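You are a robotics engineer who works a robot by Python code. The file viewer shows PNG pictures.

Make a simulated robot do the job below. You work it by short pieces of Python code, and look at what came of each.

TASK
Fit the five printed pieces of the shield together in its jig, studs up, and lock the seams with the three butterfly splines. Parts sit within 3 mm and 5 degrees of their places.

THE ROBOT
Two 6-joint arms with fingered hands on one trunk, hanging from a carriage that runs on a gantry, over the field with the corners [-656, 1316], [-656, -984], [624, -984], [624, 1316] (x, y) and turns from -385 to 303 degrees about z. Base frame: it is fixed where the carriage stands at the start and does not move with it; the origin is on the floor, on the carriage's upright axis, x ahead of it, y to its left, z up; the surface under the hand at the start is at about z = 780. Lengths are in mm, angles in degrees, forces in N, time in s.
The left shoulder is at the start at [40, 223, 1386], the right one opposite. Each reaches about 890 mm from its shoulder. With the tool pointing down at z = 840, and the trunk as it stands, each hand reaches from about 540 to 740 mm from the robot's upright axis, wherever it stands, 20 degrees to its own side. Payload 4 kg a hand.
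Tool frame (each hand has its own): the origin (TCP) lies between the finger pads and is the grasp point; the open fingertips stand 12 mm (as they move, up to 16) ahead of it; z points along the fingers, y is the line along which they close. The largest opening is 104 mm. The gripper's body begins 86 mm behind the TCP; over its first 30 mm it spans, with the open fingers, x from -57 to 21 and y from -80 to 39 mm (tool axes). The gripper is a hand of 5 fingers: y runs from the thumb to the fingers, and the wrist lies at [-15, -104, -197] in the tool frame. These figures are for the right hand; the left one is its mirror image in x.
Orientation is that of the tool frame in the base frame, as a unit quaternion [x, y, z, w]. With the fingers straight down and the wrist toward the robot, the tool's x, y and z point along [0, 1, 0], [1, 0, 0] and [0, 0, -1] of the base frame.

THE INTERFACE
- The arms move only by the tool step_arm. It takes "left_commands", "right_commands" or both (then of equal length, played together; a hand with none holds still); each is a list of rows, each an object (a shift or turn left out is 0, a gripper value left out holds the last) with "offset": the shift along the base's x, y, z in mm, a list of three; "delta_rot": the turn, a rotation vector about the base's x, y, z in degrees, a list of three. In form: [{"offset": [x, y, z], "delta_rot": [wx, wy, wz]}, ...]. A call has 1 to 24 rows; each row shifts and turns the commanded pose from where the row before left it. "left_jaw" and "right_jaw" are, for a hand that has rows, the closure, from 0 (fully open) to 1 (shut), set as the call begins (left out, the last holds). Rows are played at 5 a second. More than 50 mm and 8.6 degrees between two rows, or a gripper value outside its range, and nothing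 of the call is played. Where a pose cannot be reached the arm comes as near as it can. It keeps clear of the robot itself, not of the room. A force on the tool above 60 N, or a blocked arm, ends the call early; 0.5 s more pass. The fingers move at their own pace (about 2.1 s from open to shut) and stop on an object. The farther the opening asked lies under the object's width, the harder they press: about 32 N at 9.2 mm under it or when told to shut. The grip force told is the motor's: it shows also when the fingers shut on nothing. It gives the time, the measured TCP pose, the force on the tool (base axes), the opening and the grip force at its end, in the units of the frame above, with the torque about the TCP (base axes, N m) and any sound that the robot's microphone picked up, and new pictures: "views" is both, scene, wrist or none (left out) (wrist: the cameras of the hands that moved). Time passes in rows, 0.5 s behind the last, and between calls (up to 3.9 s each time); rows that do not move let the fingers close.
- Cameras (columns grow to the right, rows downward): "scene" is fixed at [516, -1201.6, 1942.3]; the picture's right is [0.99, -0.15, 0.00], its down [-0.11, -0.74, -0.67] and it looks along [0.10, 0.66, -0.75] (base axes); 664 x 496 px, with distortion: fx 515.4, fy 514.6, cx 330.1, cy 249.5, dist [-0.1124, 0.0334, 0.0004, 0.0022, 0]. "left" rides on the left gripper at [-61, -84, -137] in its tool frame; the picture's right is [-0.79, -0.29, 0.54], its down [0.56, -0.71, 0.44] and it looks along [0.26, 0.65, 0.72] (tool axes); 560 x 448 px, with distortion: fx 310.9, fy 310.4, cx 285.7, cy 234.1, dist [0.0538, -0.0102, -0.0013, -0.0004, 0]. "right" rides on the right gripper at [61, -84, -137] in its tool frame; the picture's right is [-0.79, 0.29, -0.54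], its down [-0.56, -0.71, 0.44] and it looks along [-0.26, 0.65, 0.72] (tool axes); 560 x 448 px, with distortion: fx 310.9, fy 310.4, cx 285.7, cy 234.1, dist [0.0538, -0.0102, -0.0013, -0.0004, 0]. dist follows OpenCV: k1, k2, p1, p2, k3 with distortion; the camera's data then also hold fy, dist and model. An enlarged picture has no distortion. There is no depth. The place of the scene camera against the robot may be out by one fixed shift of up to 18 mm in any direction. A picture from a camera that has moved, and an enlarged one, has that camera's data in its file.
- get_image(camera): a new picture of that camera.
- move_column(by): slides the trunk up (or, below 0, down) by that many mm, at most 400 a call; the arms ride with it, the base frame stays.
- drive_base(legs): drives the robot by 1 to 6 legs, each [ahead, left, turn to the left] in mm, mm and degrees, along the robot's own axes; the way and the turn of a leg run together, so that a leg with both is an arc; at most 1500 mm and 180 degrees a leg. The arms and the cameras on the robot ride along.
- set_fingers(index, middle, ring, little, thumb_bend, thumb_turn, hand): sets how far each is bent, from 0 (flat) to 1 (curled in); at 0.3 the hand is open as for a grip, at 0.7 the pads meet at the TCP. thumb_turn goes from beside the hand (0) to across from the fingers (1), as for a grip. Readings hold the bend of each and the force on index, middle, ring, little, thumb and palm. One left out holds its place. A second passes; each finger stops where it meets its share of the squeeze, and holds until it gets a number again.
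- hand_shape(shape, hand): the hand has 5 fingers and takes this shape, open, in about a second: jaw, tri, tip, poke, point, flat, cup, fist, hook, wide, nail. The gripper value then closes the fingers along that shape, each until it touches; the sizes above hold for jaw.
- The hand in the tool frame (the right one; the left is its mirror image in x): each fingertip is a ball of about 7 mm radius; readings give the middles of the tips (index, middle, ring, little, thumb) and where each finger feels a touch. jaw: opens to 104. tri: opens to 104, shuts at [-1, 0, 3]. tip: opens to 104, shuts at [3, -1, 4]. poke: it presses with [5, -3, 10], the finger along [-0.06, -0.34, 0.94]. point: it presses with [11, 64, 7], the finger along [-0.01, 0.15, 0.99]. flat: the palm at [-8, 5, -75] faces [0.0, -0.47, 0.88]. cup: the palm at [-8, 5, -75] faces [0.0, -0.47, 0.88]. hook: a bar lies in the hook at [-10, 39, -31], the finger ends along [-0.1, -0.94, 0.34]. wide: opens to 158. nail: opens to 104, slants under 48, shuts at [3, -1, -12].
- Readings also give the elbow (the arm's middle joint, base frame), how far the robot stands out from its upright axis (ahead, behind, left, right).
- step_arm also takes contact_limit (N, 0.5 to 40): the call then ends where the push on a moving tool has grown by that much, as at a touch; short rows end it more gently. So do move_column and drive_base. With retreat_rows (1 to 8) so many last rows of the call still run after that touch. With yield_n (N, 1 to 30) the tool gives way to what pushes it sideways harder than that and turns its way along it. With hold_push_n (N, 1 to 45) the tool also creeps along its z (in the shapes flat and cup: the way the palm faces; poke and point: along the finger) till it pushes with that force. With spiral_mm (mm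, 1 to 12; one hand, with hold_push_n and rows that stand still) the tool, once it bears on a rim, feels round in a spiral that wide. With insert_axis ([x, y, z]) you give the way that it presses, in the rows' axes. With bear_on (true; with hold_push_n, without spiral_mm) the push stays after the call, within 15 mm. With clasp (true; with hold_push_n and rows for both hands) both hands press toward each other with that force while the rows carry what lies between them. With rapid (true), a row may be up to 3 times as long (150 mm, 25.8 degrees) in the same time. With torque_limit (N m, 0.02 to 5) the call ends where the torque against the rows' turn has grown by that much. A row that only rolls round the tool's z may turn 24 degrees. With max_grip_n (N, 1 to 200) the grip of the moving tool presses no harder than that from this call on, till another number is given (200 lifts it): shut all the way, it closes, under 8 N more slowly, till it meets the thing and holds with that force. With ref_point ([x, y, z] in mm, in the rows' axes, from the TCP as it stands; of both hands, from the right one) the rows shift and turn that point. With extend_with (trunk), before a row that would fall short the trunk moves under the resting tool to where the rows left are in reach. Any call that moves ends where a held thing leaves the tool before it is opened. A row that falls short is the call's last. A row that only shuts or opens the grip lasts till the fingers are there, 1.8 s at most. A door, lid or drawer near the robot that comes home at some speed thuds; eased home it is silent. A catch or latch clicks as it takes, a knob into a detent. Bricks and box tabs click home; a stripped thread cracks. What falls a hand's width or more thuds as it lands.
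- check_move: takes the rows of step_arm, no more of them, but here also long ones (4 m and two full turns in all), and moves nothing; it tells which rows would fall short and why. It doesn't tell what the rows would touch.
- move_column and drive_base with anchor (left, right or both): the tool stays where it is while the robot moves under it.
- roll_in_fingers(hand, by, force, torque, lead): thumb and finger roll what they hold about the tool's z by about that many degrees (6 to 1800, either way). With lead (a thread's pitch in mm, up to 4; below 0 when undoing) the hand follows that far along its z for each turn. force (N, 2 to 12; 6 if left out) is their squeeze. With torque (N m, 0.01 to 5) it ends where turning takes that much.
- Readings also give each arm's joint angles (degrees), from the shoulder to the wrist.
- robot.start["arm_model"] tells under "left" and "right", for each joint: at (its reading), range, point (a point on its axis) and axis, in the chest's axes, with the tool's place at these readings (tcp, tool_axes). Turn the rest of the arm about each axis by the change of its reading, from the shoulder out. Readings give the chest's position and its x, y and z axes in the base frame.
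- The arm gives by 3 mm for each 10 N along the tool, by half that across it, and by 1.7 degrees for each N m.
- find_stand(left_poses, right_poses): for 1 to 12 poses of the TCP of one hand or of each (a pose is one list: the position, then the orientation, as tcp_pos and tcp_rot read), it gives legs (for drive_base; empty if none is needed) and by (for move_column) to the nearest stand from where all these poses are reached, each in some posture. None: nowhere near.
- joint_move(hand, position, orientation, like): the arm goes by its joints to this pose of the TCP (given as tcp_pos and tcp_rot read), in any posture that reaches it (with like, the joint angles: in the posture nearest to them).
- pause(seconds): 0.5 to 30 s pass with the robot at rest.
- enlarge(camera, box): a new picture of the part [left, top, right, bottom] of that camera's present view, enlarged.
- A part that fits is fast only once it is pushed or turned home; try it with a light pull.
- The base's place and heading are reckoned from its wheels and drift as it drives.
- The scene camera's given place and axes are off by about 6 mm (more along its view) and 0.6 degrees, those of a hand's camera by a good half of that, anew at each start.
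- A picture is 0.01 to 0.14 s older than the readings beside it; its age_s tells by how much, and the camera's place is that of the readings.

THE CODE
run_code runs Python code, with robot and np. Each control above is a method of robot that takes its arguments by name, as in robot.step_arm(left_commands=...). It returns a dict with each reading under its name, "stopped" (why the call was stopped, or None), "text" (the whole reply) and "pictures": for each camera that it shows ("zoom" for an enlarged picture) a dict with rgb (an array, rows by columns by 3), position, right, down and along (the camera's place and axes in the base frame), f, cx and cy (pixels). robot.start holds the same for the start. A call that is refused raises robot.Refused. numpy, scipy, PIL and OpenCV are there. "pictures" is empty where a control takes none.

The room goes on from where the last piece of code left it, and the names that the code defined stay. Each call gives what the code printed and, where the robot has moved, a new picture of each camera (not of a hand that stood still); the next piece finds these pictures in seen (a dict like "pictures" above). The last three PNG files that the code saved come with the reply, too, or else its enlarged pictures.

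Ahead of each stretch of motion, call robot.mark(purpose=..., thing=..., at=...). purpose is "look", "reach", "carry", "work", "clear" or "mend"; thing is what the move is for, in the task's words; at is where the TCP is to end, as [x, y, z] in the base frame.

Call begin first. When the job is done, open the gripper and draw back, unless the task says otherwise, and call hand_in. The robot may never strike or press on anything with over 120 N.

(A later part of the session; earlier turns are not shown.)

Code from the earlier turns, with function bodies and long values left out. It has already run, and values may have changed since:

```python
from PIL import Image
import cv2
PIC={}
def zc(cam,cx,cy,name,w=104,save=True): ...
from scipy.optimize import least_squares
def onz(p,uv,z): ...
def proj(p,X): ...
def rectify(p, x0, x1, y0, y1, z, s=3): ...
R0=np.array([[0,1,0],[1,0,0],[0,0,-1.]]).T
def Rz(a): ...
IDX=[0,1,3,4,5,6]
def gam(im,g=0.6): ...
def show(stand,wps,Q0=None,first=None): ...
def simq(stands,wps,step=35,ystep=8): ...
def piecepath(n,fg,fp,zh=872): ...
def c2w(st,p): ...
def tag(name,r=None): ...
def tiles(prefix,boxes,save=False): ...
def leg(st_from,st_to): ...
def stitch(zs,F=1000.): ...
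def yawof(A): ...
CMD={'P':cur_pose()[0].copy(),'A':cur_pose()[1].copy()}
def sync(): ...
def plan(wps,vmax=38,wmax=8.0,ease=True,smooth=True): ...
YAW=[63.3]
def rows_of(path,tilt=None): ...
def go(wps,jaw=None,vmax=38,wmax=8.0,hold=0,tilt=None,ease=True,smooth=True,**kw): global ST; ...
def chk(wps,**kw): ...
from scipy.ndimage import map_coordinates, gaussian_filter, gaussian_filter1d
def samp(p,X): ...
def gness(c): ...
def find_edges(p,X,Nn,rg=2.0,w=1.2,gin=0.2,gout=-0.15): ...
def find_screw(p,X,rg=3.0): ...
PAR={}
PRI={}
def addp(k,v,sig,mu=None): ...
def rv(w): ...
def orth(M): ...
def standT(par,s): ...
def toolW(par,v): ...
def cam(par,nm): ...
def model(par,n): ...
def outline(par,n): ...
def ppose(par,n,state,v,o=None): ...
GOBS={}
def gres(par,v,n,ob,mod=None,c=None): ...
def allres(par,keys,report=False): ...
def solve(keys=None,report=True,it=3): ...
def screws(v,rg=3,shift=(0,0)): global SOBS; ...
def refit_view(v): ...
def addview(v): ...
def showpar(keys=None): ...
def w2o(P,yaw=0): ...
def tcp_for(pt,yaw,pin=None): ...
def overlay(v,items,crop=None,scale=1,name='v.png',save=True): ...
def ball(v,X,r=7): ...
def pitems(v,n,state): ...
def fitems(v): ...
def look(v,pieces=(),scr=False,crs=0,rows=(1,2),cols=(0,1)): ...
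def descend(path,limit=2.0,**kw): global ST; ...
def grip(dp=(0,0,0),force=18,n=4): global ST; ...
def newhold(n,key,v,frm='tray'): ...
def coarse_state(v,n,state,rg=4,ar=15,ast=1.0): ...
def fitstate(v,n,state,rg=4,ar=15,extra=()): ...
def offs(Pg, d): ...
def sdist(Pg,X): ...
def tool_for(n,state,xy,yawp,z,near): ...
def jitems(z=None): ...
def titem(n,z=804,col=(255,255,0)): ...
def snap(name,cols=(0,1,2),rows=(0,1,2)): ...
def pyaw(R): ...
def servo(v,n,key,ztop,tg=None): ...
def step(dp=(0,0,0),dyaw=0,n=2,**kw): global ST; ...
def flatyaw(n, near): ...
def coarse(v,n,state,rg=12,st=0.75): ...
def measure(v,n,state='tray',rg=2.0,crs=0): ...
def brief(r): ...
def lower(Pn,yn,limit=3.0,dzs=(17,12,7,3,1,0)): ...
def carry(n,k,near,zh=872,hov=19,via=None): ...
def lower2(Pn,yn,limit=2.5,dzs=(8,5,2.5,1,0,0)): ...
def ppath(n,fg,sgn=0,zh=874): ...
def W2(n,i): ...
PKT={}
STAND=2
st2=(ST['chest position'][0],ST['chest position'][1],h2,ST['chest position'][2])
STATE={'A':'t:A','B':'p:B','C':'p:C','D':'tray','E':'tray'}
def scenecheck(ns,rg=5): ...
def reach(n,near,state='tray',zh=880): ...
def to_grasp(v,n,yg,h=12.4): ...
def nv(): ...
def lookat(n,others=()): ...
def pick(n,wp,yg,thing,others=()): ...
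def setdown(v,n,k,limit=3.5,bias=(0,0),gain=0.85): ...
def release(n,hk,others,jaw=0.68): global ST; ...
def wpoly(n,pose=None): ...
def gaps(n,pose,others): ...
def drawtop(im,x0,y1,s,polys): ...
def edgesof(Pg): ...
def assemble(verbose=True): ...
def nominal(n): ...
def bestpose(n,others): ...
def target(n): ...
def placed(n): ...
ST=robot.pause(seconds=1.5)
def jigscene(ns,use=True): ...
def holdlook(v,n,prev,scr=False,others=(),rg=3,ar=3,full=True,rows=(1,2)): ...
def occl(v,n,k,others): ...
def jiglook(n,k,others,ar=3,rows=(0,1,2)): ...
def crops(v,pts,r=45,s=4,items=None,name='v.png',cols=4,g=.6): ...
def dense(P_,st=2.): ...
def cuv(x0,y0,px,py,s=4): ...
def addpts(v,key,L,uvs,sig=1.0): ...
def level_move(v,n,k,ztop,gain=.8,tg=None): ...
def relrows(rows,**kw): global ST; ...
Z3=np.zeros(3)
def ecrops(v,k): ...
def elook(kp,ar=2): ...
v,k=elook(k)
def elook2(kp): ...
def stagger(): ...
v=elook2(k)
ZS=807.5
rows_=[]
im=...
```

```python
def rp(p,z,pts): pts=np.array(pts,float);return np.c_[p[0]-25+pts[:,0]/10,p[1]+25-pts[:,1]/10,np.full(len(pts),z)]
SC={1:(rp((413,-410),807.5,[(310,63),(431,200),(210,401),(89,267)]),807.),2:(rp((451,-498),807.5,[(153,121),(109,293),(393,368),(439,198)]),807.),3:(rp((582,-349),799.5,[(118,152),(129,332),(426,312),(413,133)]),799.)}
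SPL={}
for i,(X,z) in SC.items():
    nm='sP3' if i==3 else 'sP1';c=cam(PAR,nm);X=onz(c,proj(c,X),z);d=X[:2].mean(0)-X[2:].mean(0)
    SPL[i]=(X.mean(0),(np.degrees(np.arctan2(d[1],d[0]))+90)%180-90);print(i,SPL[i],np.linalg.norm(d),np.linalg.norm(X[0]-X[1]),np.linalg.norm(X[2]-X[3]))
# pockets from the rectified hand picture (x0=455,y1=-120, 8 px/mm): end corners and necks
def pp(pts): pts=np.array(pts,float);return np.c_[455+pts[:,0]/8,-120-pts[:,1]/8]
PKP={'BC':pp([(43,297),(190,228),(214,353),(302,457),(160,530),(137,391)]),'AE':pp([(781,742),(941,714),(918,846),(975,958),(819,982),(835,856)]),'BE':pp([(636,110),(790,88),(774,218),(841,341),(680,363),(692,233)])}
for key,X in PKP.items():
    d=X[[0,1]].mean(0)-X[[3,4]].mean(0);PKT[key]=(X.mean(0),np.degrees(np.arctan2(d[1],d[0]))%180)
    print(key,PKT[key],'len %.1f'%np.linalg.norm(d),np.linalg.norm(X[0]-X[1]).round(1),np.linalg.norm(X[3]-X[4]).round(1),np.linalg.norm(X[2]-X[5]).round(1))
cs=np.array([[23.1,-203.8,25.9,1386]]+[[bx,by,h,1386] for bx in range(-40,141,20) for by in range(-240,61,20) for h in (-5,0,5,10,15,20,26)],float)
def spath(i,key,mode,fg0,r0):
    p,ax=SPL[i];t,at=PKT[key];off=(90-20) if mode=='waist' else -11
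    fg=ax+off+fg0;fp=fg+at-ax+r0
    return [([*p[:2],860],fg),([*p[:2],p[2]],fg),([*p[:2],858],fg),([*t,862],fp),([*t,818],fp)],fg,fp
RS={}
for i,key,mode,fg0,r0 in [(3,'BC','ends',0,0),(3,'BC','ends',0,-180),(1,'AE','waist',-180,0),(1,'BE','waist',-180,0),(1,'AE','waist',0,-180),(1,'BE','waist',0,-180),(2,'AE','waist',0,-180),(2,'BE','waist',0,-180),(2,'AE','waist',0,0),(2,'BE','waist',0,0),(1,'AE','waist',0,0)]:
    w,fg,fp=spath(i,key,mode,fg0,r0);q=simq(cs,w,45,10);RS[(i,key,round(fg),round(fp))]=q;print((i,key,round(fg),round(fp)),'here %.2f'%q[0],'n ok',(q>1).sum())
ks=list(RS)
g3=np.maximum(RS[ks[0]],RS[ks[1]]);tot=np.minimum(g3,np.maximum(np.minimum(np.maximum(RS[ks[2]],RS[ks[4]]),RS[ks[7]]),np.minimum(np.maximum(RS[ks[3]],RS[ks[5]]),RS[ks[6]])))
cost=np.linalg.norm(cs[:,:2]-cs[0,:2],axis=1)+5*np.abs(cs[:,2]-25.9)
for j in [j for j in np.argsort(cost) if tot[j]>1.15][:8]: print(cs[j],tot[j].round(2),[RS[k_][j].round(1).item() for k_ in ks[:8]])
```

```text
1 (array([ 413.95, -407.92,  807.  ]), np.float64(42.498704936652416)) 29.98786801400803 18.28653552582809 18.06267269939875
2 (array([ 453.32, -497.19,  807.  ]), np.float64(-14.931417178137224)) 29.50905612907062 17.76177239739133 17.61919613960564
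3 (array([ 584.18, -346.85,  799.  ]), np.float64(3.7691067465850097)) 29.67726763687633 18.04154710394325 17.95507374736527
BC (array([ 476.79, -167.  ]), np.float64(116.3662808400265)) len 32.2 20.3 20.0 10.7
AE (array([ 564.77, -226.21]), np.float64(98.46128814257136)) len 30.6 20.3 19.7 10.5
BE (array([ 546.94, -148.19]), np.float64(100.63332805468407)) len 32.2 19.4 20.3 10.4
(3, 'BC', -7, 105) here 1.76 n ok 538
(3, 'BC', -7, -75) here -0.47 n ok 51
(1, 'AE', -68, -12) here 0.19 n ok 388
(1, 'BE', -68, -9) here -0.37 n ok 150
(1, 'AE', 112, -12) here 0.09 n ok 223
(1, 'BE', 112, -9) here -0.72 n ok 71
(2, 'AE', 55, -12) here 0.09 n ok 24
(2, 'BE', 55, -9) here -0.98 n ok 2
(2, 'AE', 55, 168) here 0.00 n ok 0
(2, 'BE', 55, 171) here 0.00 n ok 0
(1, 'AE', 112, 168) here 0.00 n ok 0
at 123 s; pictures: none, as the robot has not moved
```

```python
for i,key,mode,fg0,r0 in [(2,'AE','waist',-180,0),(2,'BE','waist',-180,0)]:
    w,fg,fp=spath(i,key,mode,fg0,r0);q=simq(cs,w,45,10);RS[(i,key,round(fg),round(fp))]=q;print((i,key,round(fg),round(fp)),'here %.2f'%q[0],'n ok',(q>1).sum())
ks=list(RS)
tot=np.maximum(np.minimum(RS[ks[2]],RS[ks[-1]]),np.minimum(RS[ks[3]],RS[ks[-2]]))
for j in [j for j in np.argsort(cost) if tot[j]>1.15][:10]: print(cs[j],tot[j].round(2),'3BC %.1f 1AE %.1f 1BE %.1f 2AE %.1f 2BE %.1f'%tuple(RS[ks[a]][j] for a in (0,2,3,-2,-1)))
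p,ax=SPL[3];yg=ax-11;PINE=np.array([3.4,-1.0,3.8])
H=tcp_for(p+[0,0,24],yg,PINE);P0=CMD['P'].copy();y0=YAW[0]
wp=[(P0+[3,-15,14],y0-8),(np.r_[(P0[:2]+H[:2])/2,864],(y0+yg)/2),(H+[0,6,16],yg+4),(H,yg)]
t,at=PKT['BC'];yt=at-11;Pt=tcp_for(np.r_[t,814.6],yt,PINE)
full=wp+[(H-[0,0,28],yg),(H+[0,0,30],yg),(Pt+[0,0,45],yt),(Pt,yt)]
chk(full);show(st2,full,np.array(ST['right_joint angles'])[IDX],(P0,y0))
```

```text
(2, 'AE', -125, -12) here 0.00 n ok 192
(2, 'BE', -125, -9) here 0.00 n ok 114
[  20.  -40.   26. 1386.] 1.17 3BC 1.6 1AE 1.6 1BE 1.6 2AE 1.2 2BE 1.1
[  40.  -40.   26. 1386.] 1.26 3BC 1.5 1AE 1.6 1BE 1.5 2AE 1.3 2BE 1.1
[  20.  -20.   26. 1386.] 1.32 3BC 1.5 1AE 1.5 1BE 1.5 2AE 1.3 2BE 1.3
[  40.  -20.   26. 1386.] 1.22 3BC 1.4 1AE 1.5 1BE 1.5 2AE 1.2 2BE 1.2
[   0.  -20.   26. 1386.] 1.41 3BC 1.5 1AE 1.5 1BE 1.6 2AE 1.4 2BE 1.4
[ -20.  -20.   26. 1386.] 1.36 3BC 1.6 1AE 1.6 1BE 1.6 2AE 1.4 2BE 1.3
[ -40.  -20.   26. 1386.] 1.31 3BC 1.6 1AE 1.6 1BE 1.7 2AE 1.3 2BE 1.3
[  20.    0.   26. 1386.] 1.27 3BC 1.3 1AE 1.5 1BE 1.5 2AE 1.3 2BE 1.3
[  40.    0.   26. 1386.] 1.16 3BC 1.3 1AE 1.4 1BE 1.4 2AE 1.2 2BE 1.2
[   0.    0.   26. 1386.] 1.36 3BC 1.4 1AE 1.5 1BE 1.5 2AE 1.4 2BE 1.4
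33 rows
every row is in reach
[ 562. -201.  860.] 93 Q [ 13.   9.  88.  43. -86. -65.] e 0.0 sv 105 dq 9 mg 29 [ 144. -277. -325.]
[ 572. -268.  864.] 47 Q [ -2.  12. 102.  25. -65. -20.] e 0.0 sv 93 dq 7 mg 33 [  59. -296. -337.]
[ 585. -344.  843.] -3 Q [ -6.   9.  97. -12. -59.  36.] e 0.0 sv 93 dq 7 mg 32 [  35. -276. -341.]
[ 585. -350.  827.] -7 Q [ -6.   8.  93. -15. -57.  41.] e 0.0 sv 90 dq 5 mg 31 [  37. -273. -342.]
[ 585. -350.  799.] -7 Q [ -5.   8.  87. -17. -52.  43.] e 0.0 sv 84 dq 6 mg 31 [  41. -269. -342.]
[ 585. -350.  857.] -7 Q [ -6.   9.  99. -13. -63.  40.] e 0.0 sv 90 dq 6 mg 31 [  35. -277. -341.]
[ 480. -165.  863.] 105 Q [  6.  -1.  98.  36. -96. -73.] e 0.0 sv 91 dq 7 mg 19 [ 108. -220. -339.]
[ 480. -165.  818.] 105 Q [  6.  -1.  90.  36. -89. -78.] e 0.0 sv 105 dq 8 mg 22 [ 109. -220. -339.]
at 123 s; pictures: scene
```

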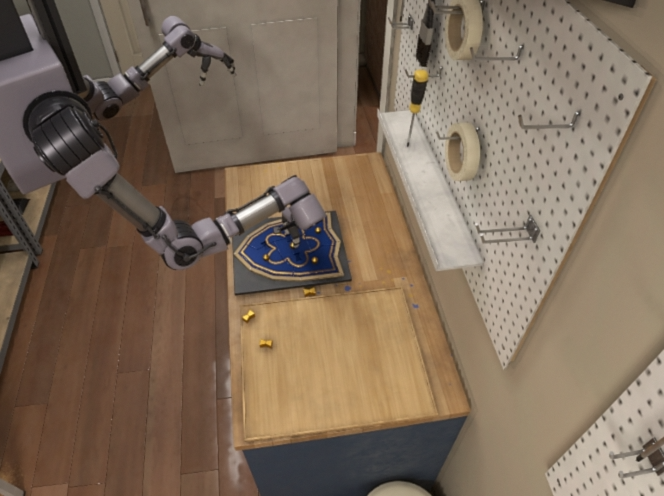

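```python
SL,SW,SN,SH=29.7,17.9,8.0,15.0
STOP=np.array([[SL/2,SW/2],[0,SN/2],[-SL/2,SW/2],[-SL/2,-SW/2],[0,-SN/2],[SL/2,-SW/2]])
def sedges():
    T=np.c_[STOP,np.zeros(6)];B=np.c_[STOP,np.full(6,-SH)];E=[]
    for i in range(6): E+=[(T[i],T[(i+1)%6]),(B[i],B[(i+1)%6])]
    for i in (0,2,3,5): E.append((T[i],B[i]))
    P_=[];D_=[]
    for a,b in E:
        n=int(np.linalg.norm(b-a)/0.8)
        for u in np.linspace(0,1,n+1)[2:-2]: P_.append(a+(b-a)*u);D_.append((b-a)/np.linalg.norm(b-a))
    return np.array(P_),np.array(D_),T,B
SP_,SD_,ST_,SB_=sedges()
def spose(par,key,v):
    e=par[key];R=rv([e[3],e[4],0])@Rz(e[5])
    if key.startswith('h:'):
        P,A=toolW(par,v);B=A@R0.T;return P+B@e[:3],B@R
    return e[:3].copy(),R
def sat(c): return (c[...,0]-c[...,2])/(c[...,0]+c[...,2]+15)
def smeasure(v,key,rg=1.5,thr=0.45,zmin=None):
    c=cam(PAR,v);t,R=spose(PAR,key,v);X=SP_@R.T+t;uv=proj(c,X);tg=proj(c,X+.5*SD_@R.T)-uv;sc_=c['f']/np.linalg.norm(t-c['position'])
    ok=np.linalg.norm(tg,axis=1)>0.1*sc_;tg/=np.linalg.norm(tg,axis=1,keepdims=True)+1e-9;nn=np.c_[tg[:,1],-tg[:,0]]
    hs=[cv2.convexHull(proj(c,np.vstack([ST_[ix],SB_[ix]])@R.T+t).astype(np.float32)) for ix in ([0,1,4,5],[1,2,3,4])]
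    ins=lambda q:max(cv2.pointPolygonTest(h,(float(q[0]),float(q[1])),True) for h in hs)
    im=PIC[v]['rgb'].astype(np.float32) if 'fl' not in PIC[v] else PIC[v]['fl']
    out=[];ts=np.arange(-rg-1,rg+1.01,0.05);k=16
    for i in np.where(ok)[0]:
        if zmin is not None and X[i,2]<zmin: continue
        a,b=ins(uv[i]+.3*sc_*nn[i]),ins(uv[i]-.3*sc_*nn[i])
        if a>0 and b>0 or (a<0 and b<0): continue
        n=nn[i] if a<0 else -nn[i]
        if ins(uv[i]+1.0*sc_*n)>-0.5*sc_: continue
        q=uv[i]+ts[:,None]*sc_*n;col=np.stack([map_coordinates(im[...,j],[q[:,1],q[:,0]],order=1) for j in range(3)],-1)
        g=gaussian_filter1d(sat(col),2)
        okk=np.where((g[:-2*k]>thr)&(g[2*k:]<np.minimum(g[:-2*k]-0.15,thr-0.03)))[0]
        if len(okk)<4: continue
        gp=min(np.split(okk,np.where(np.diff(okk)>1)[0]+1),key=lambda a_:abs(ts[int(a_.mean())+k]));m=int(gp.mean())+k
        go_=g[m+k]
        if -0.08<go_<0.17: continue   # a finger
        dc=np.linalg.norm(gaussian_filter1d(col,3,axis=0,order=1),axis=1)[m-k//2:m+k//2+1];w=np.clip(dc-0.5*dc.max(),0,None)
        te=(ts[m-k//2:m+k//2+1]*w).sum()/w.sum()
        out.append((i,*(uv[i]+te*sc_*n),*n))
    return np.array(out).reshape(-1,5)
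def sfit(v,key,thr=0.45,rgs=(3,2,1.2,0.8),zmin=None,quiet=False):
    mu,sg=PRI[key]
    for rg in rgs:
        M=smeasure(v,key,rg,thr,zmin);c=cam(PAR,v);ii=M[:,0].astype(int)
        def f(x):
            t,R=spose({**PAR,key:x},key,v);sc_=c['f']/np.linalg.norm(t-c['position'])
            e=((proj(c,SP_[ii]@R.T+t)-M[:,1:3])*M[:,3:5]).sum(1)/sc_
            return np.r_[e/0.25,(x-mu)/sg]
        s=least_squares(f,PAR[key],loss='soft_l1',f_scale=1.0);PAR[key]=s.x
    e=s.fun[:len(M)]*.25;sd=np.sqrt(np.diag(np.linalg.inv(s.jac.T@s.jac)))
    if not quiet: print(key,PAR[key],'+-',sd,len(M),'rms %.2f'%np.sqrt((e**2).mean()))
    return M
def sshow(v,key,M=None,extra=(),r=150,s=3,name='v.png'):
    c=cam(PAR,v);t,R=spose(PAR,key,v);u=proj(c,t-[0,0,7])[0];x0,y0=int(u[0])-r,int(u[1])-r
    im=cv2.resize(gam(PIC[v]['rgb'][y0:y0+2*r,x0:x0+2*r],.7),None,fx=s,fy=s,interpolation=cv2.INTER_CUBIC)
    tr=lambda uv:(((uv-[x0,y0]+.5)*s-.5)*16).astype(np.int32)
    for P_,col in [(ST_@R.T+t,(0,255,0)),(SB_@R.T+t,(0,200,255))]+list(extra): cv2.polylines(im,[tr(proj(c,P_))],True,col,1,cv2.LINE_AA,4)
    if M is not None:
        for q in tr(M[:,1:3]): cv2.circle(im,tuple(int(a) for a in q),32,(255,0,0),-1,cv2.LINE_AA,4)
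    if name: Image.fromarray(im).save(name)
    return im
for i in SPL:
    addp('s%d'%i,np.r_[SPL[i][0],0,0,SPL[i][1]],[3,3,.05,.01,.01,5])
    nm='sP3' if i==3 else 'sP1';M=sfit(nm,'s%d'%i)
robot.mark(purpose='reach',thing='butterfly spline beside the jig',at=[float(a) for a in H-[0,0,28]])
go(wp,jaw=0.56,hold=1)
v=nv();look(v,[('A','p:A')],scr=True,rows=(0,1,2),crs=3);solve(['v:'+v],False);measure(v,'A','p:A');screws(v,2);solve(['v:'+v],False);print(PAR['v:'+v])
print(PAR['s3']);M=sfit(v,'s3');sshow(v,'s3',M);
```

```text
s1 [ 414.05 -407.92  807.     -0.     -0.     41.91] +- [0.04 0.07 0.05 0.01 0.01 0.31] 104 rms 0.26
s2 [ 453.25 -497.42  807.     -0.     -0.    -14.71] +- [0.03 0.05 0.05 0.01 0.01 0.22] 132 rms 0.16
s3 [ 584.21 -347.    799.     -0.     -0.      3.88] +- [0.04 0.07 0.05 0.01 0.01 0.27] 136 rms 0.30
t 126.3 P [ 585.1 -348.6  827.2] yaw -7.06 tilt 0.26 F [0.0, -0.1, 1.0] w 42.8 gf 0.1 stop None chestz 1386.0
v56 cam-tcp [0.   2.19 0.32] [ 0.   -0.04 -0.04]
[(7, [-0.3, 0.6]), (8, [0.4, 0.6]), (9, [0.5, 0.9]), (10, [0.5, 1.1])]
[ 0.14 -0.57 -0.54 -0.04  0.11 -0.06]
[ 584.21 -347.    799.     -0.     -0.      3.88]
s3 [ 583.59 -346.5   799.01    0.      0.      3.98] +- [0.05 0.04 0.05 0.01 0.01 0.2 ] 106 rms 0.13
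at 126 s; pictures: scene, right, v.png
```

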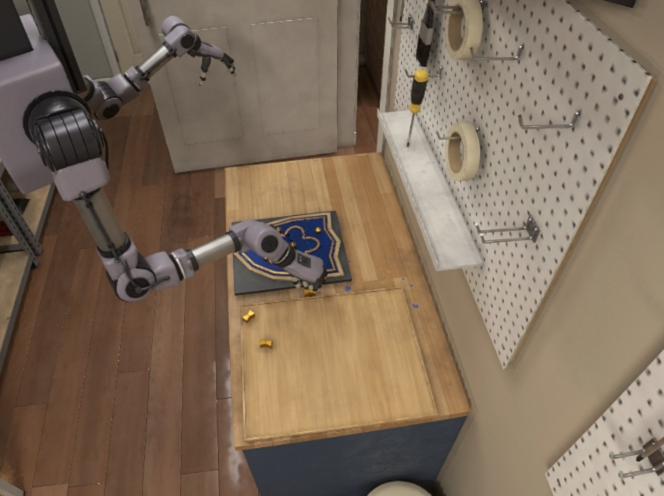

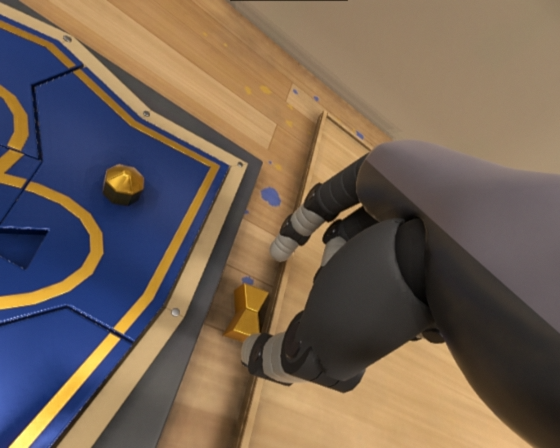

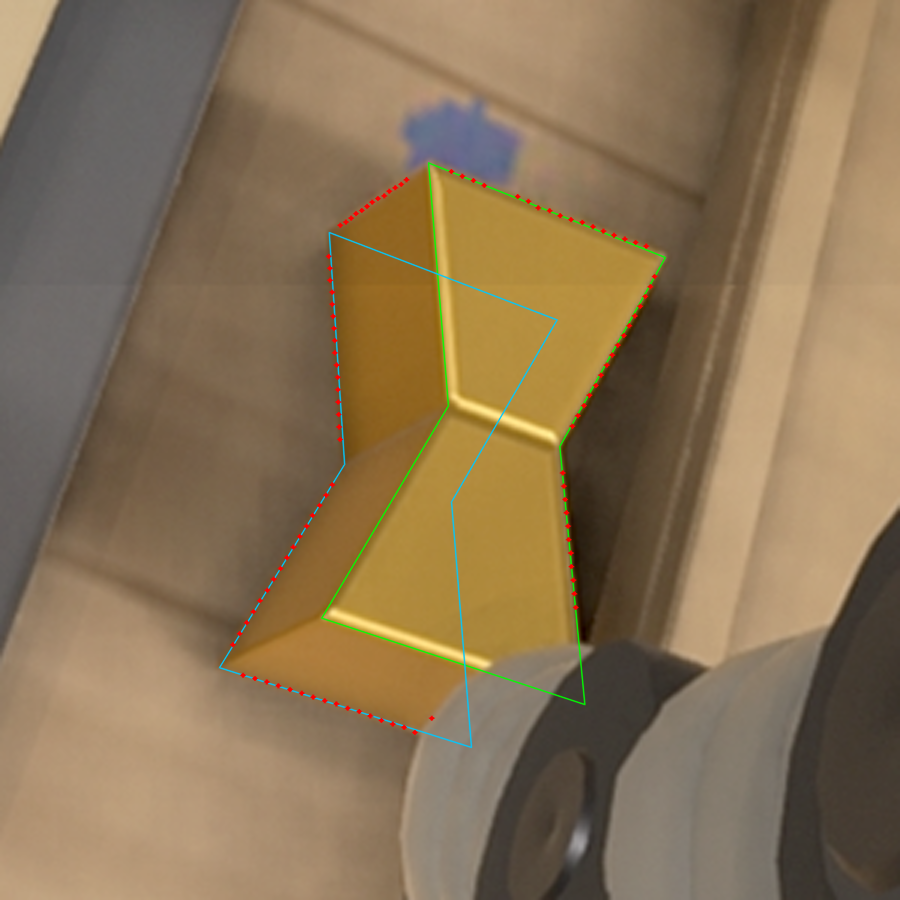

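```python
PRI['s3'][0][2]=798.4;M=sfit(v,'s3')
def to_spline(v,key,off,pin,depth=4.3):
    e=PAR[key];P,A=toolW(PAR,v);y=yawof(A);yg=e[5]+off;yg+=180*round((y-yg)/180)
    T=tcp_for(e[:3]-[0,0,depth],yg,pin);d=standT(PAR,STAND)[0].T@(T-P);print('to go',d,'dyaw %.2f'%(yg-y))
    return CMD['P']+d,YAW[0]+yg-y
Pn,yn=to_spline(v,'s3',-11,PINE);Pn[:2]=CMD['P'][:2]+.8*(Pn-CMD['P'])[:2]
lower(Pn,yn,dzs=(23,17,12,7,3,1,0))
v=nv();look(v,[('A','p:A')],scr=True,rows=(0,1,2),crs=3);solve(['v:'+v],False);measure(v,'A','p:A');screws(v,2);solve(['v:'+v],False);print(PAR['v:'+v])
M=sfit(v,'s3');im1=sshow(v,'s3',M,name=None,s=2)
Pn,yn=to_spline(v,'s3',-11,PINE);d=Pn-CMD['P'];assert np.abs(d).max()<2.5
grip(0.7*d,force=10)
def newshold(v,frm,sig=(2,2,.5,2,2,8)):
    t,R=spose(PAR,frm,v);P,A=toolW(PAR,v);B=A@R0.T;key='h:s'+v[1:];Rr=B.T@R
    addp(key,np.r_[B.T@(t-P),0,0,pyaw(Rr)],sig);return key
v=nv();look(v,[('A','p:A')],scr=True,rows=(0,1,2),crs=3);solve(['v:'+v],False);measure(v,'A','p:A');screws(v,2);solve(['v:'+v],False)
k=newshold(v,'s3');print(PAR[k]);M=sfit(v,k);im2=sshow(v,k,M,name=None,s=2)
Image.fromarray(np.hstack([im1,im2])).save('v.png')
```

```text
s3 [ 583.85 -346.72  798.42    0.      0.      4.04] +- [0.05 0.04 0.05 0.01 0.01 0.21] 106 rms 0.14
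to go [ -0.79  -2.48 -28.9 ] dyaw 0.19
t 128.0 P [ 583.3 -348.1  797. ] yaw -6.97 tilt 0.47 F [-0.1, 0.3, -0.6] w 42.8 gf 0.1 stop None chestz 1386.0
v57 cam-tcp [ 1.51 -2.2   0.52] [ 0.08 -0.16  0.  ]
[(7, [-0.3, 0.7]), (8, [-0.2, 0.7]), (9, [-0.4, 0.5])]
[-0.1  -0.57  0.1   0.01  0.04 -0.07]
s3 [ 583.78 -346.78  798.47    0.      0.      4.17] +- [0.07 0.06 0.1  0.01 0.01 0.21] 128 rms 0.14
to go [ 0.44 -0.83  0.61] dyaw 0.21
t 130.2 P [ 585.6 -348.3  797.9] yaw -6.97 tilt 0.41 F [1.2, 0.6, -0.5] w 24.3 gf 10.2 stop None chestz 1386.0
[9.6, 0.0, 0.0, 0.1, 9.7, 0.0] [7.1, 15.8, 4.5] [-1.5, -22.6, 3.2]
v58 cam-tcp [-0.2  -1.13 -0.52] [-0.04 -0.15 -0.01]
[(7, [0.1, 0.9]), (8, [0.4, 1.0]), (9, [0.3, 0.9])]
[-1.65  2.43  0.96  0.    0.   11.21]
h:s58 [-2.79  1.83  2.43  0.86  0.35 13.03] +- [0.34 0.32 0.59 0.74 0.79 0.59] 83 rms 0.14
at 130 s; pictures: scene, right, v.png
```

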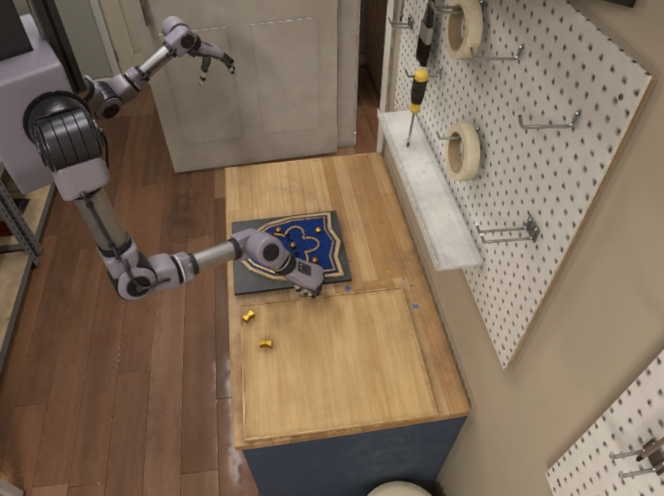

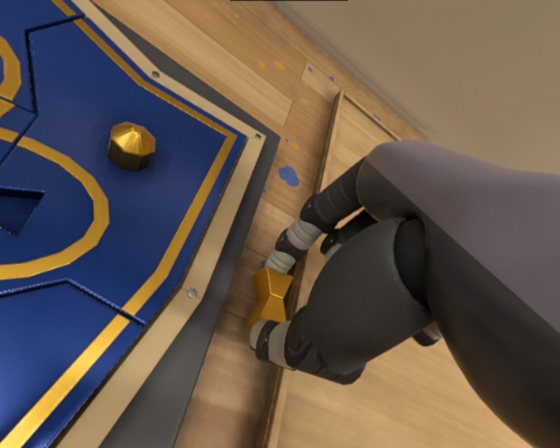

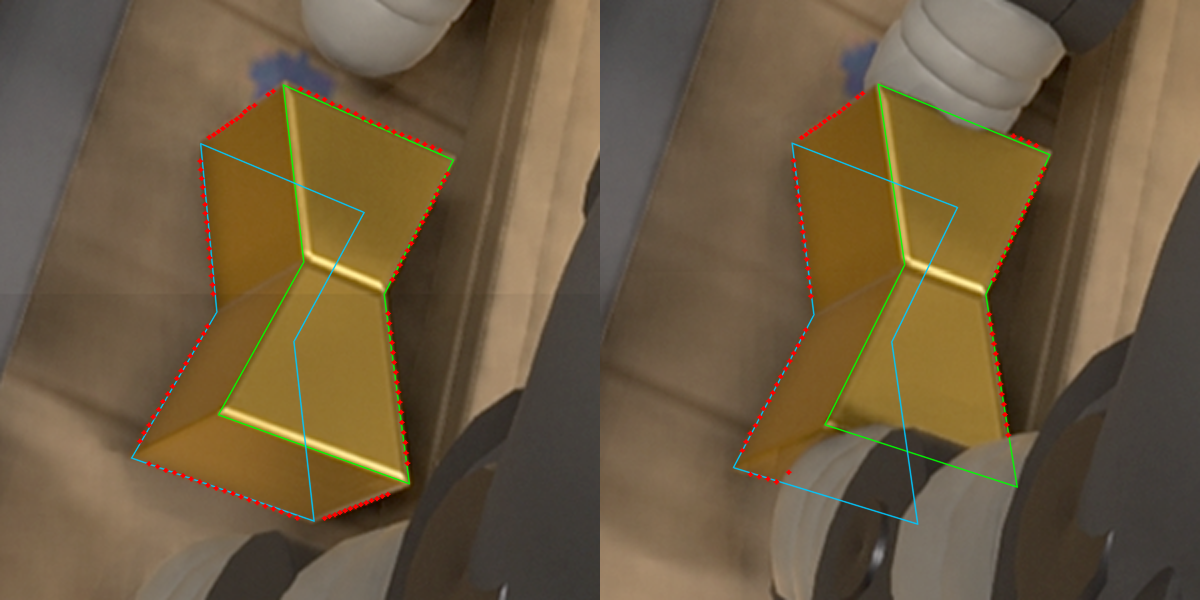

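```python
def setdims(d):
    global SL,SW,SN,SH,STOP,SP_,SD_,ST_,SB_
    SL,SW,SN,SH=d
    STOP=np.array([[SL/2,SW/2],[0,SN/2],[-SL/2,SW/2],[-SL/2,-SW/2],[0,-SN/2],[SL/2,-SW/2]])
    T=np.c_[STOP,np.zeros(6)];B=np.c_[STOP,np.full(6,-SH)];E=[];P_=[];D_=[]
    for i in range(6): E+=[(T[i],T[(i+1)%6],19),(B[i],B[(i+1)%6],19)]
    for i in (0,2,3,5): E.append((T[i],B[i],18))
    for a,b,n in E:
        for u in np.linspace(0,1,n+1)[2:-2]: P_.append(a+(b-a)*u);D_.append((b-a)/np.linalg.norm(b-a))
    SP_,SD_,ST_,SB_=np.array(P_),np.array(D_),T,B
setdims([29.7,17.9,8.0,15.0])
MM={vv:sfit(vv,'s3',quiet=True) for vv in ('v56','v57')}
def f(x):
    setdims(x[:4]);r=[]
    for j,vv in enumerate(MM):
        M=MM[vv];c=cam(PAR,vv);e=x[4+3*j:7+3*j];X=SP_[M[:,0].astype(int)]@Rz(e[2]).T+[e[0],e[1],798.4]
        r+=list(((proj(c,X)-M[:,1:3])*M[:,3:5]).sum(1)/5.5)
    return np.r_[r,0.3*(x[:4]-[29.8,18,8,15])]
s=least_squares(f,np.r_[29.7,17.9,8,15,583.8,-346.7,4,583.8,-346.7,4],loss='soft_l1',f_scale=.15);print(s.x,np.sqrt((s.fun**2).mean()));setdims(s.x[:4])
PRI[k][1][2]=0.25;M=sfit(v,k)
def stool(k,xy,yaw,ztop,near):
    e=PAR[k];y=yaw-e[5];y+=180*round((near-y)/180)
    return w2o(np.r_[xy,ztop]-Rz(y)@e[:3],y)
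t,at=PKT['BC'];PAR['h:tmp']=PAR[k]+[0,.8,0,0,0,-2];Pt,yt=stool('h:tmp',t,at,818.8,104);PAR.pop('h:tmp');print(Pt,yt)
P0=CMD['P'].copy();y0=YAW[0]
wp=[(P0+[0,0,24],y0),(P0+[-4,6,52],y0+5),(np.r_[(P0[:2]+Pt[:2])/2,864],(y0+yt)/2),(Pt+[4,-5,38],yt-5),(Pt+[0,0,12],yt)]
chk(wp)
robot.mark(purpose='carry',thing='butterfly spline into the tip seam',at=[float(a) for a in Pt])
go(wp,hold=2)
def jigview(ns='ABCDE'):
    v=nv();look(v,[(m,STATE[m]) for m in ns],scr=True,rows=(0,1,2),crs=2);solve(['v:'+v],False);screws(v,2)
    for m in ns: measure(v,m,STATE[m],1.2)
    solve(['v:'+v],False)
    print({m:(len(GOBS[(v,m)]['i']),round(float(np.sqrt((gres(PAR,v,m,GOBS[(v,m)])**2).mean())),2)) for m in ns if (v,m) in GOBS},PAR['v:'+v])
    return v
def slook(kp,pk,thr=0.3,sig=(2,2,.3,2,2,8),zmin=None):
    v=jigview();k='h:s'+v[1:];addp(k,PAR[kp],sig);M=sfit(v,k,thr,zmin=zmin)
    t,R=spose(PAR,k,v);b=t-18*R[:,2];xy,at=PKT[pk]
    print('top off',(t[:2]-xy).round(2),'bottom off',(b[:2]-xy).round(2),'yaw off %.2f'%((pyaw(R)-at+90)%180-90),'ztop %.1f'%t[2],'normal',np.degrees(R[:2,2]).round(1))
    sshow(v,k,M,[(np.c_[PKP[pk],np.full(6,806.8)],(255,0,255))],r=170)
    return v,k
v,k=slook(k,'BC')
```

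```text
[  29.82   17.99    7.97   15.53  583.94 -346.84    3.93  583.96 -346.91    4.04] 0.08019202960825823
h:s58 [-1.99  1.23  1.11  0.66 -0.54 13.41] +- [0.22 0.17 0.28 0.57 0.78 0.54] 81 rms 0.11
[ 478.26 -164.88  817.69] 104.95058297840127
17 rows
every row is in reach
t 134.0 P [ 475.9 -161.4  828. ] yaw 104.93 tilt 0.47 F [-0.2, -0.3, 1.0] w 24.6 gf 10.2 stop None chestz 1386.0
v59 cam-tcp [ 2.13 -0.5   1.08] [ 0.17 -0.1  -0.04]
[(3, [0.6, 1.2]), (4, [0.5, 0.9]), (5, [0.7, 0.7])]
{'B': (148, 0.23), 'C': (177, 0.19), 'D': (126, 0.17), 'E': (29, 0.17)} [-0.68 -0.44 -1.37  0.24  0.08 -0.07]
h:s59 [ -3.6    2.14   1.05 -19.35  -8.13  13.52] +- [0.29 0.16 0.31 0.64 1.74 0.56] 38 rms 0.21
top off [-1.68  1.21] bottom off [3.55 5.22] yaw off 2.62 ztop 828.2 normal [-16.7 -12.8]
at 134 s; pictures: scene, right, v.png
```

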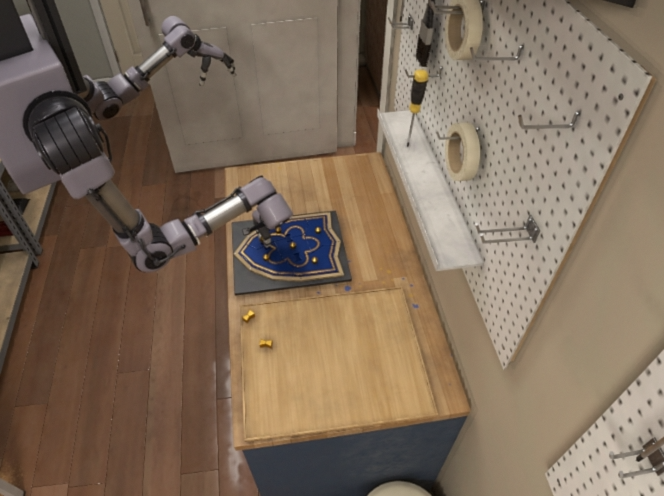

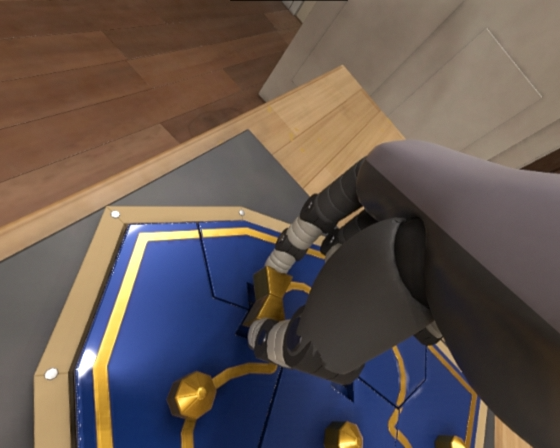

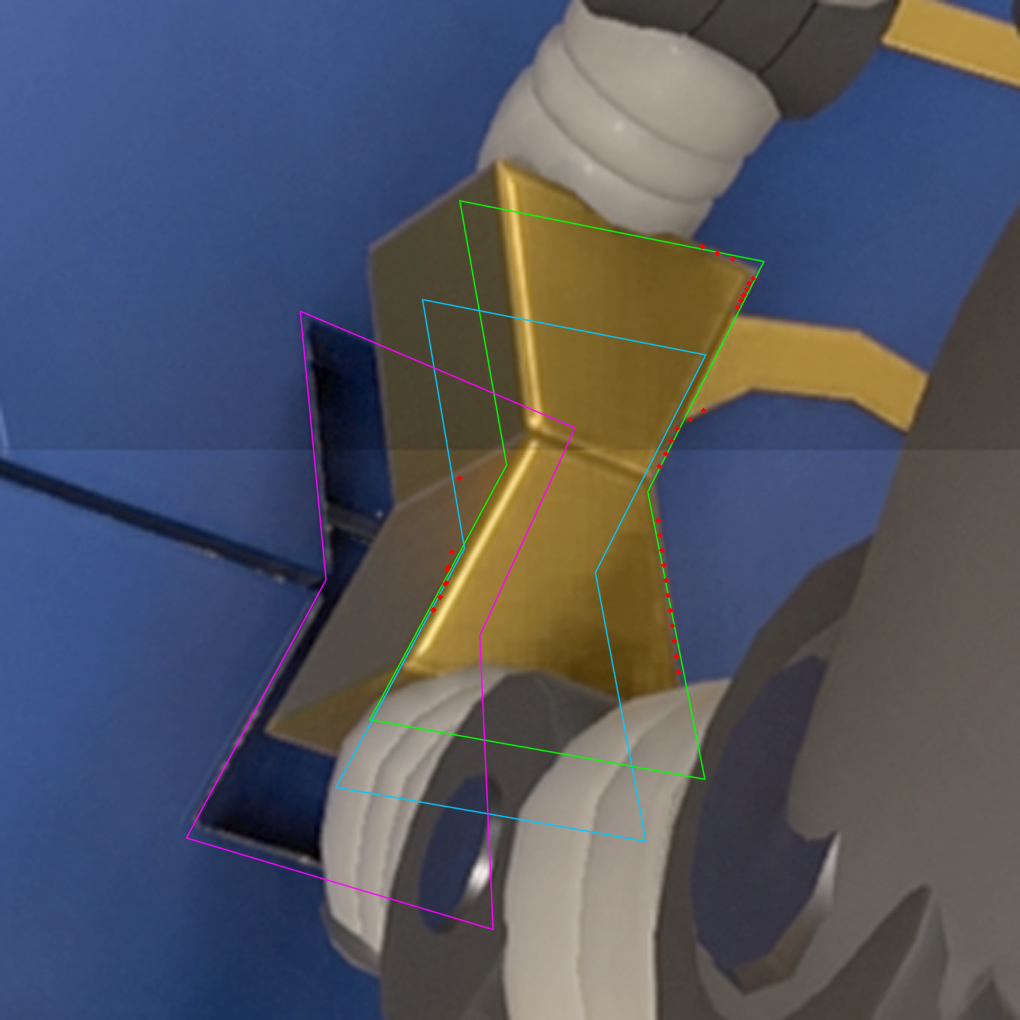

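```python
def sreport(v,k,pk,M=None):
    t,R=spose(PAR,k,v);b=t-18*R[:,2];xy,at=PKT[pk]
    print('top off',(t[:2]-xy).round(2),'bottom off',(b[:2]-xy).round(2),'yaw off %.2f'%((pyaw(R)-at+90)%180-90),'ztop %.1f'%t[2],'normal',np.degrees(R[:2,2]).round(1))
    sshow(v,k,M,[(np.c_[PKP[pk],np.full(6,806.8)],(255,0,255))],r=170)
PAR[k]=PAR['h:s58']+[0,.8,0,0,0,-2];M=sfit(v,k,0.06,rgs=(1.5,1.2,.8,.6));sreport(v,k,'BC',M)
```

```text
h:s59 [-2.1   1.82  1.31  1.2  -0.5  11.95] +- [0.26 0.18 0.34 0.6  0.8  0.54] 74 rms 0.17
top off [-1.76  2.74] bottom off [-2.03  2.88] yaw off 0.42 ztop 828.5 normal [ 0.9 -0.5]
at 134 s; pictures: v.png
```

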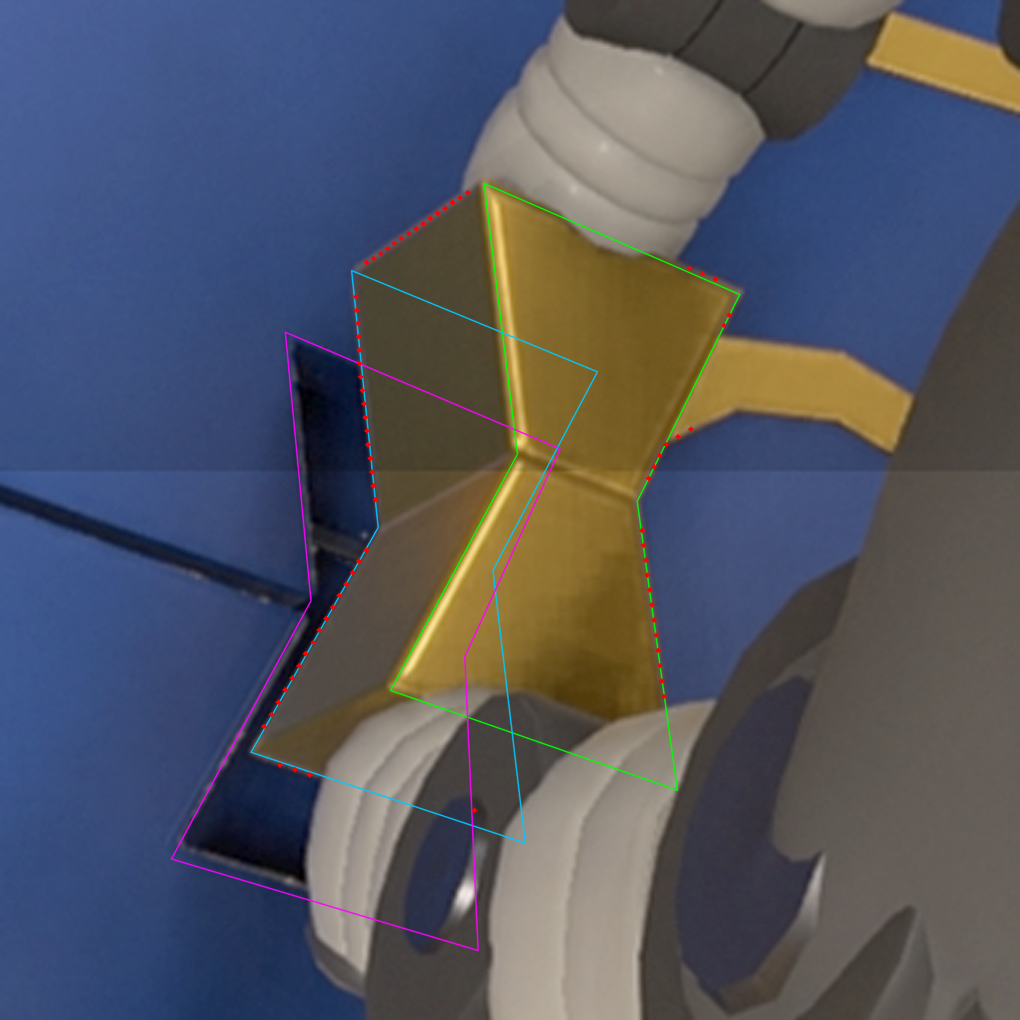

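```python
def sservo(v,k,pk,ztop,gain=.85):
    t,R=spose(PAR,k,v);b=t-16*R[:,2];xy,at=PKT[pk];dy=-((pyaw(R)-at+90)%180-90);P,A=toolW(PAR,v)
    d=np.r_[gain*(xy-b[:2]),ztop-t[2]]+(Rz(dy)@(P-t)-(P-t))
    return standT(PAR,STAND)[0].T@d,dy
def slook(kp,pk,thr=0.06,sig=(2,2,.3,2,2,8),zmin=None,rgs=(1.5,1.2,.8,.6)):
    v=jigview();k='h:s'+v[1:];addp(k,PAR[kp],sig);M=sfit(v,k,thr,rgs,zmin=zmin);sreport(v,k,pk,M);return v,k
d,dy=sservo(v,k,'BC',826);print(d,dy)
relrows([(d*[.6,.6,.3],[0,0,dy*.6]),(d*[.4,.4,.7],[0,0,dy*.4]),(Z3,Z3),(Z3,Z3)],contact_limit=2)
v,k=slook(k,'BC')
```

```text
[ 1.72 -2.45 -2.46] -0.4212514305914965
t 135.0 P [ 478.9 -164.9  827.1] yaw 104.25 tilt 0.47 F [0.6, 0.4, -0.6] w 24.6 gf 10.3 stop None chestz 1386.0
v60 cam-tcp [0.67 0.47 0.2 ] [0.15 0.12 0.07]
[(3, [-0.2, 0.9]), (4, [-0.2, 0.7]), (5, [-0.1, 0.5])]
{'B': (139, 0.22), 'C': (180, 0.19), 'D': (119, 0.26), 'E': (29, 0.16)} [ 0.06 -0.31 -1.05  0.25 -0.03 -0.05]
h:s60 [-2.22  1.96  1.58  0.99  0.03 11.69] +- [0.26 0.2  0.37 0.56 0.77 0.53] 79 rms 0.13
top off [ 1.11 -0.27] bottom off [ 0.95 -0.28] yaw off -0.44 ztop 827.7 normal [0.5 0. ]
at 135 s; pictures: scene, right, v.png
```

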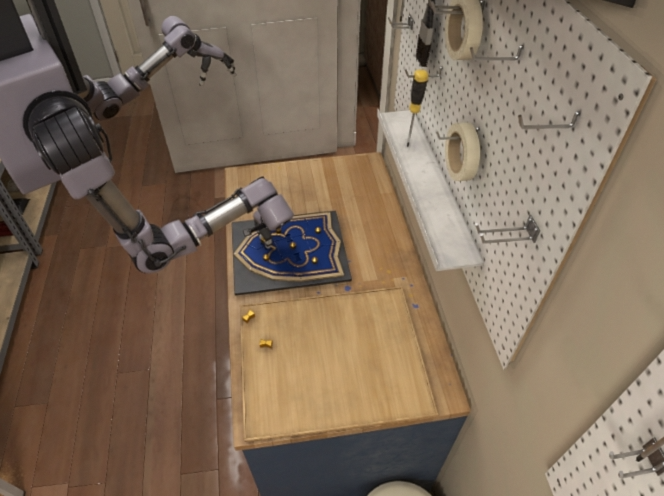

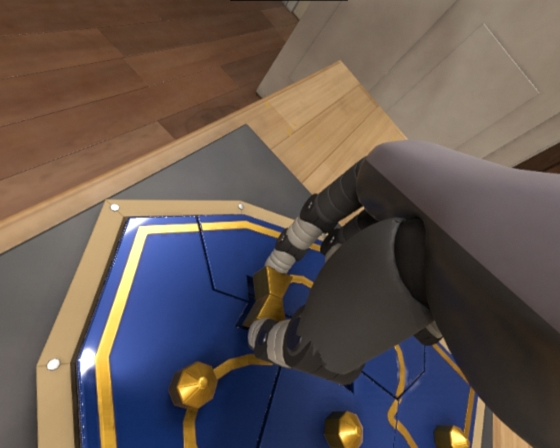

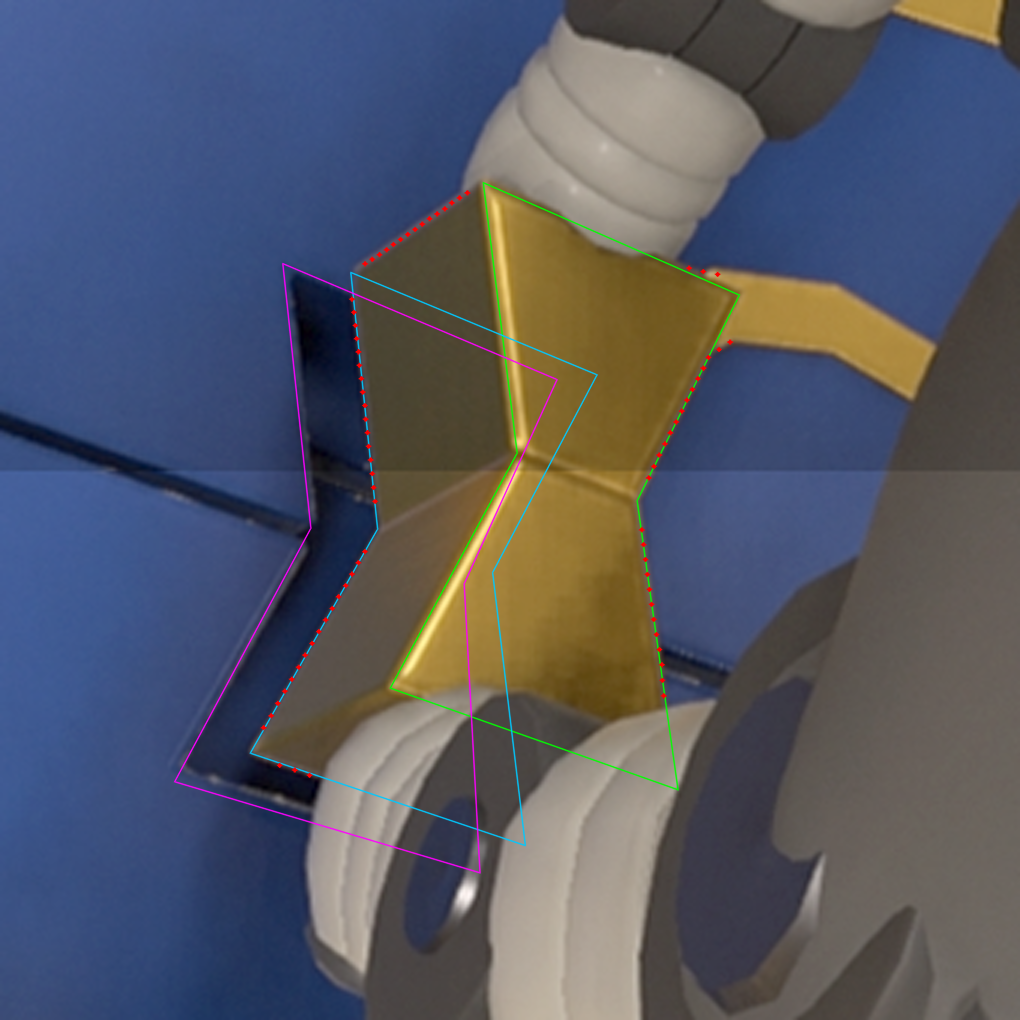

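```python
PAR[k][2]=1.1
relrows([([-0.85,-0.1,-0.5],[0,0,.3]),([0,0,-1],Z3),([0,0,-1],Z3),([0,0,-1],Z3),(Z3,Z3)],contact_limit=2)
v,k=slook(k,'BC',sig=(2,2,.15,2,2,8))
```

```text
t 136.2 P [ 478.5 -165.   823.2] yaw 104.82 tilt 0.34 F [-0.4, 0.3, 0.0] w 24.6 gf 10.3 stop None chestz 1386.0
v61 cam-tcp [-0.21  0.43 -0.23] [ 0.11  0.03 -0.02]
[(3, [-0.7, 0.1]), (4, [-0.5, 0.2]), (5, [-0.5, 0.3])]
{'B': (141, 0.28), 'C': (180, 0.2), 'D': (103, 0.25), 'E': (29, 0.16)} [ 0.55 -0.15 -0.27  0.21 -0.1  -0.07]
h:s61 [-1.93  1.74  1.17  1.44 -0.04 11.96] +- [0.19 0.12 0.17 0.54 0.79 0.53] 78 rms 0.14
top off [0.94 0.08] bottom off [0.63 0.07] yaw off 0.33 ztop 824.0 normal [1. 0.]
at 136 s; pictures: scene, right, v.png
```

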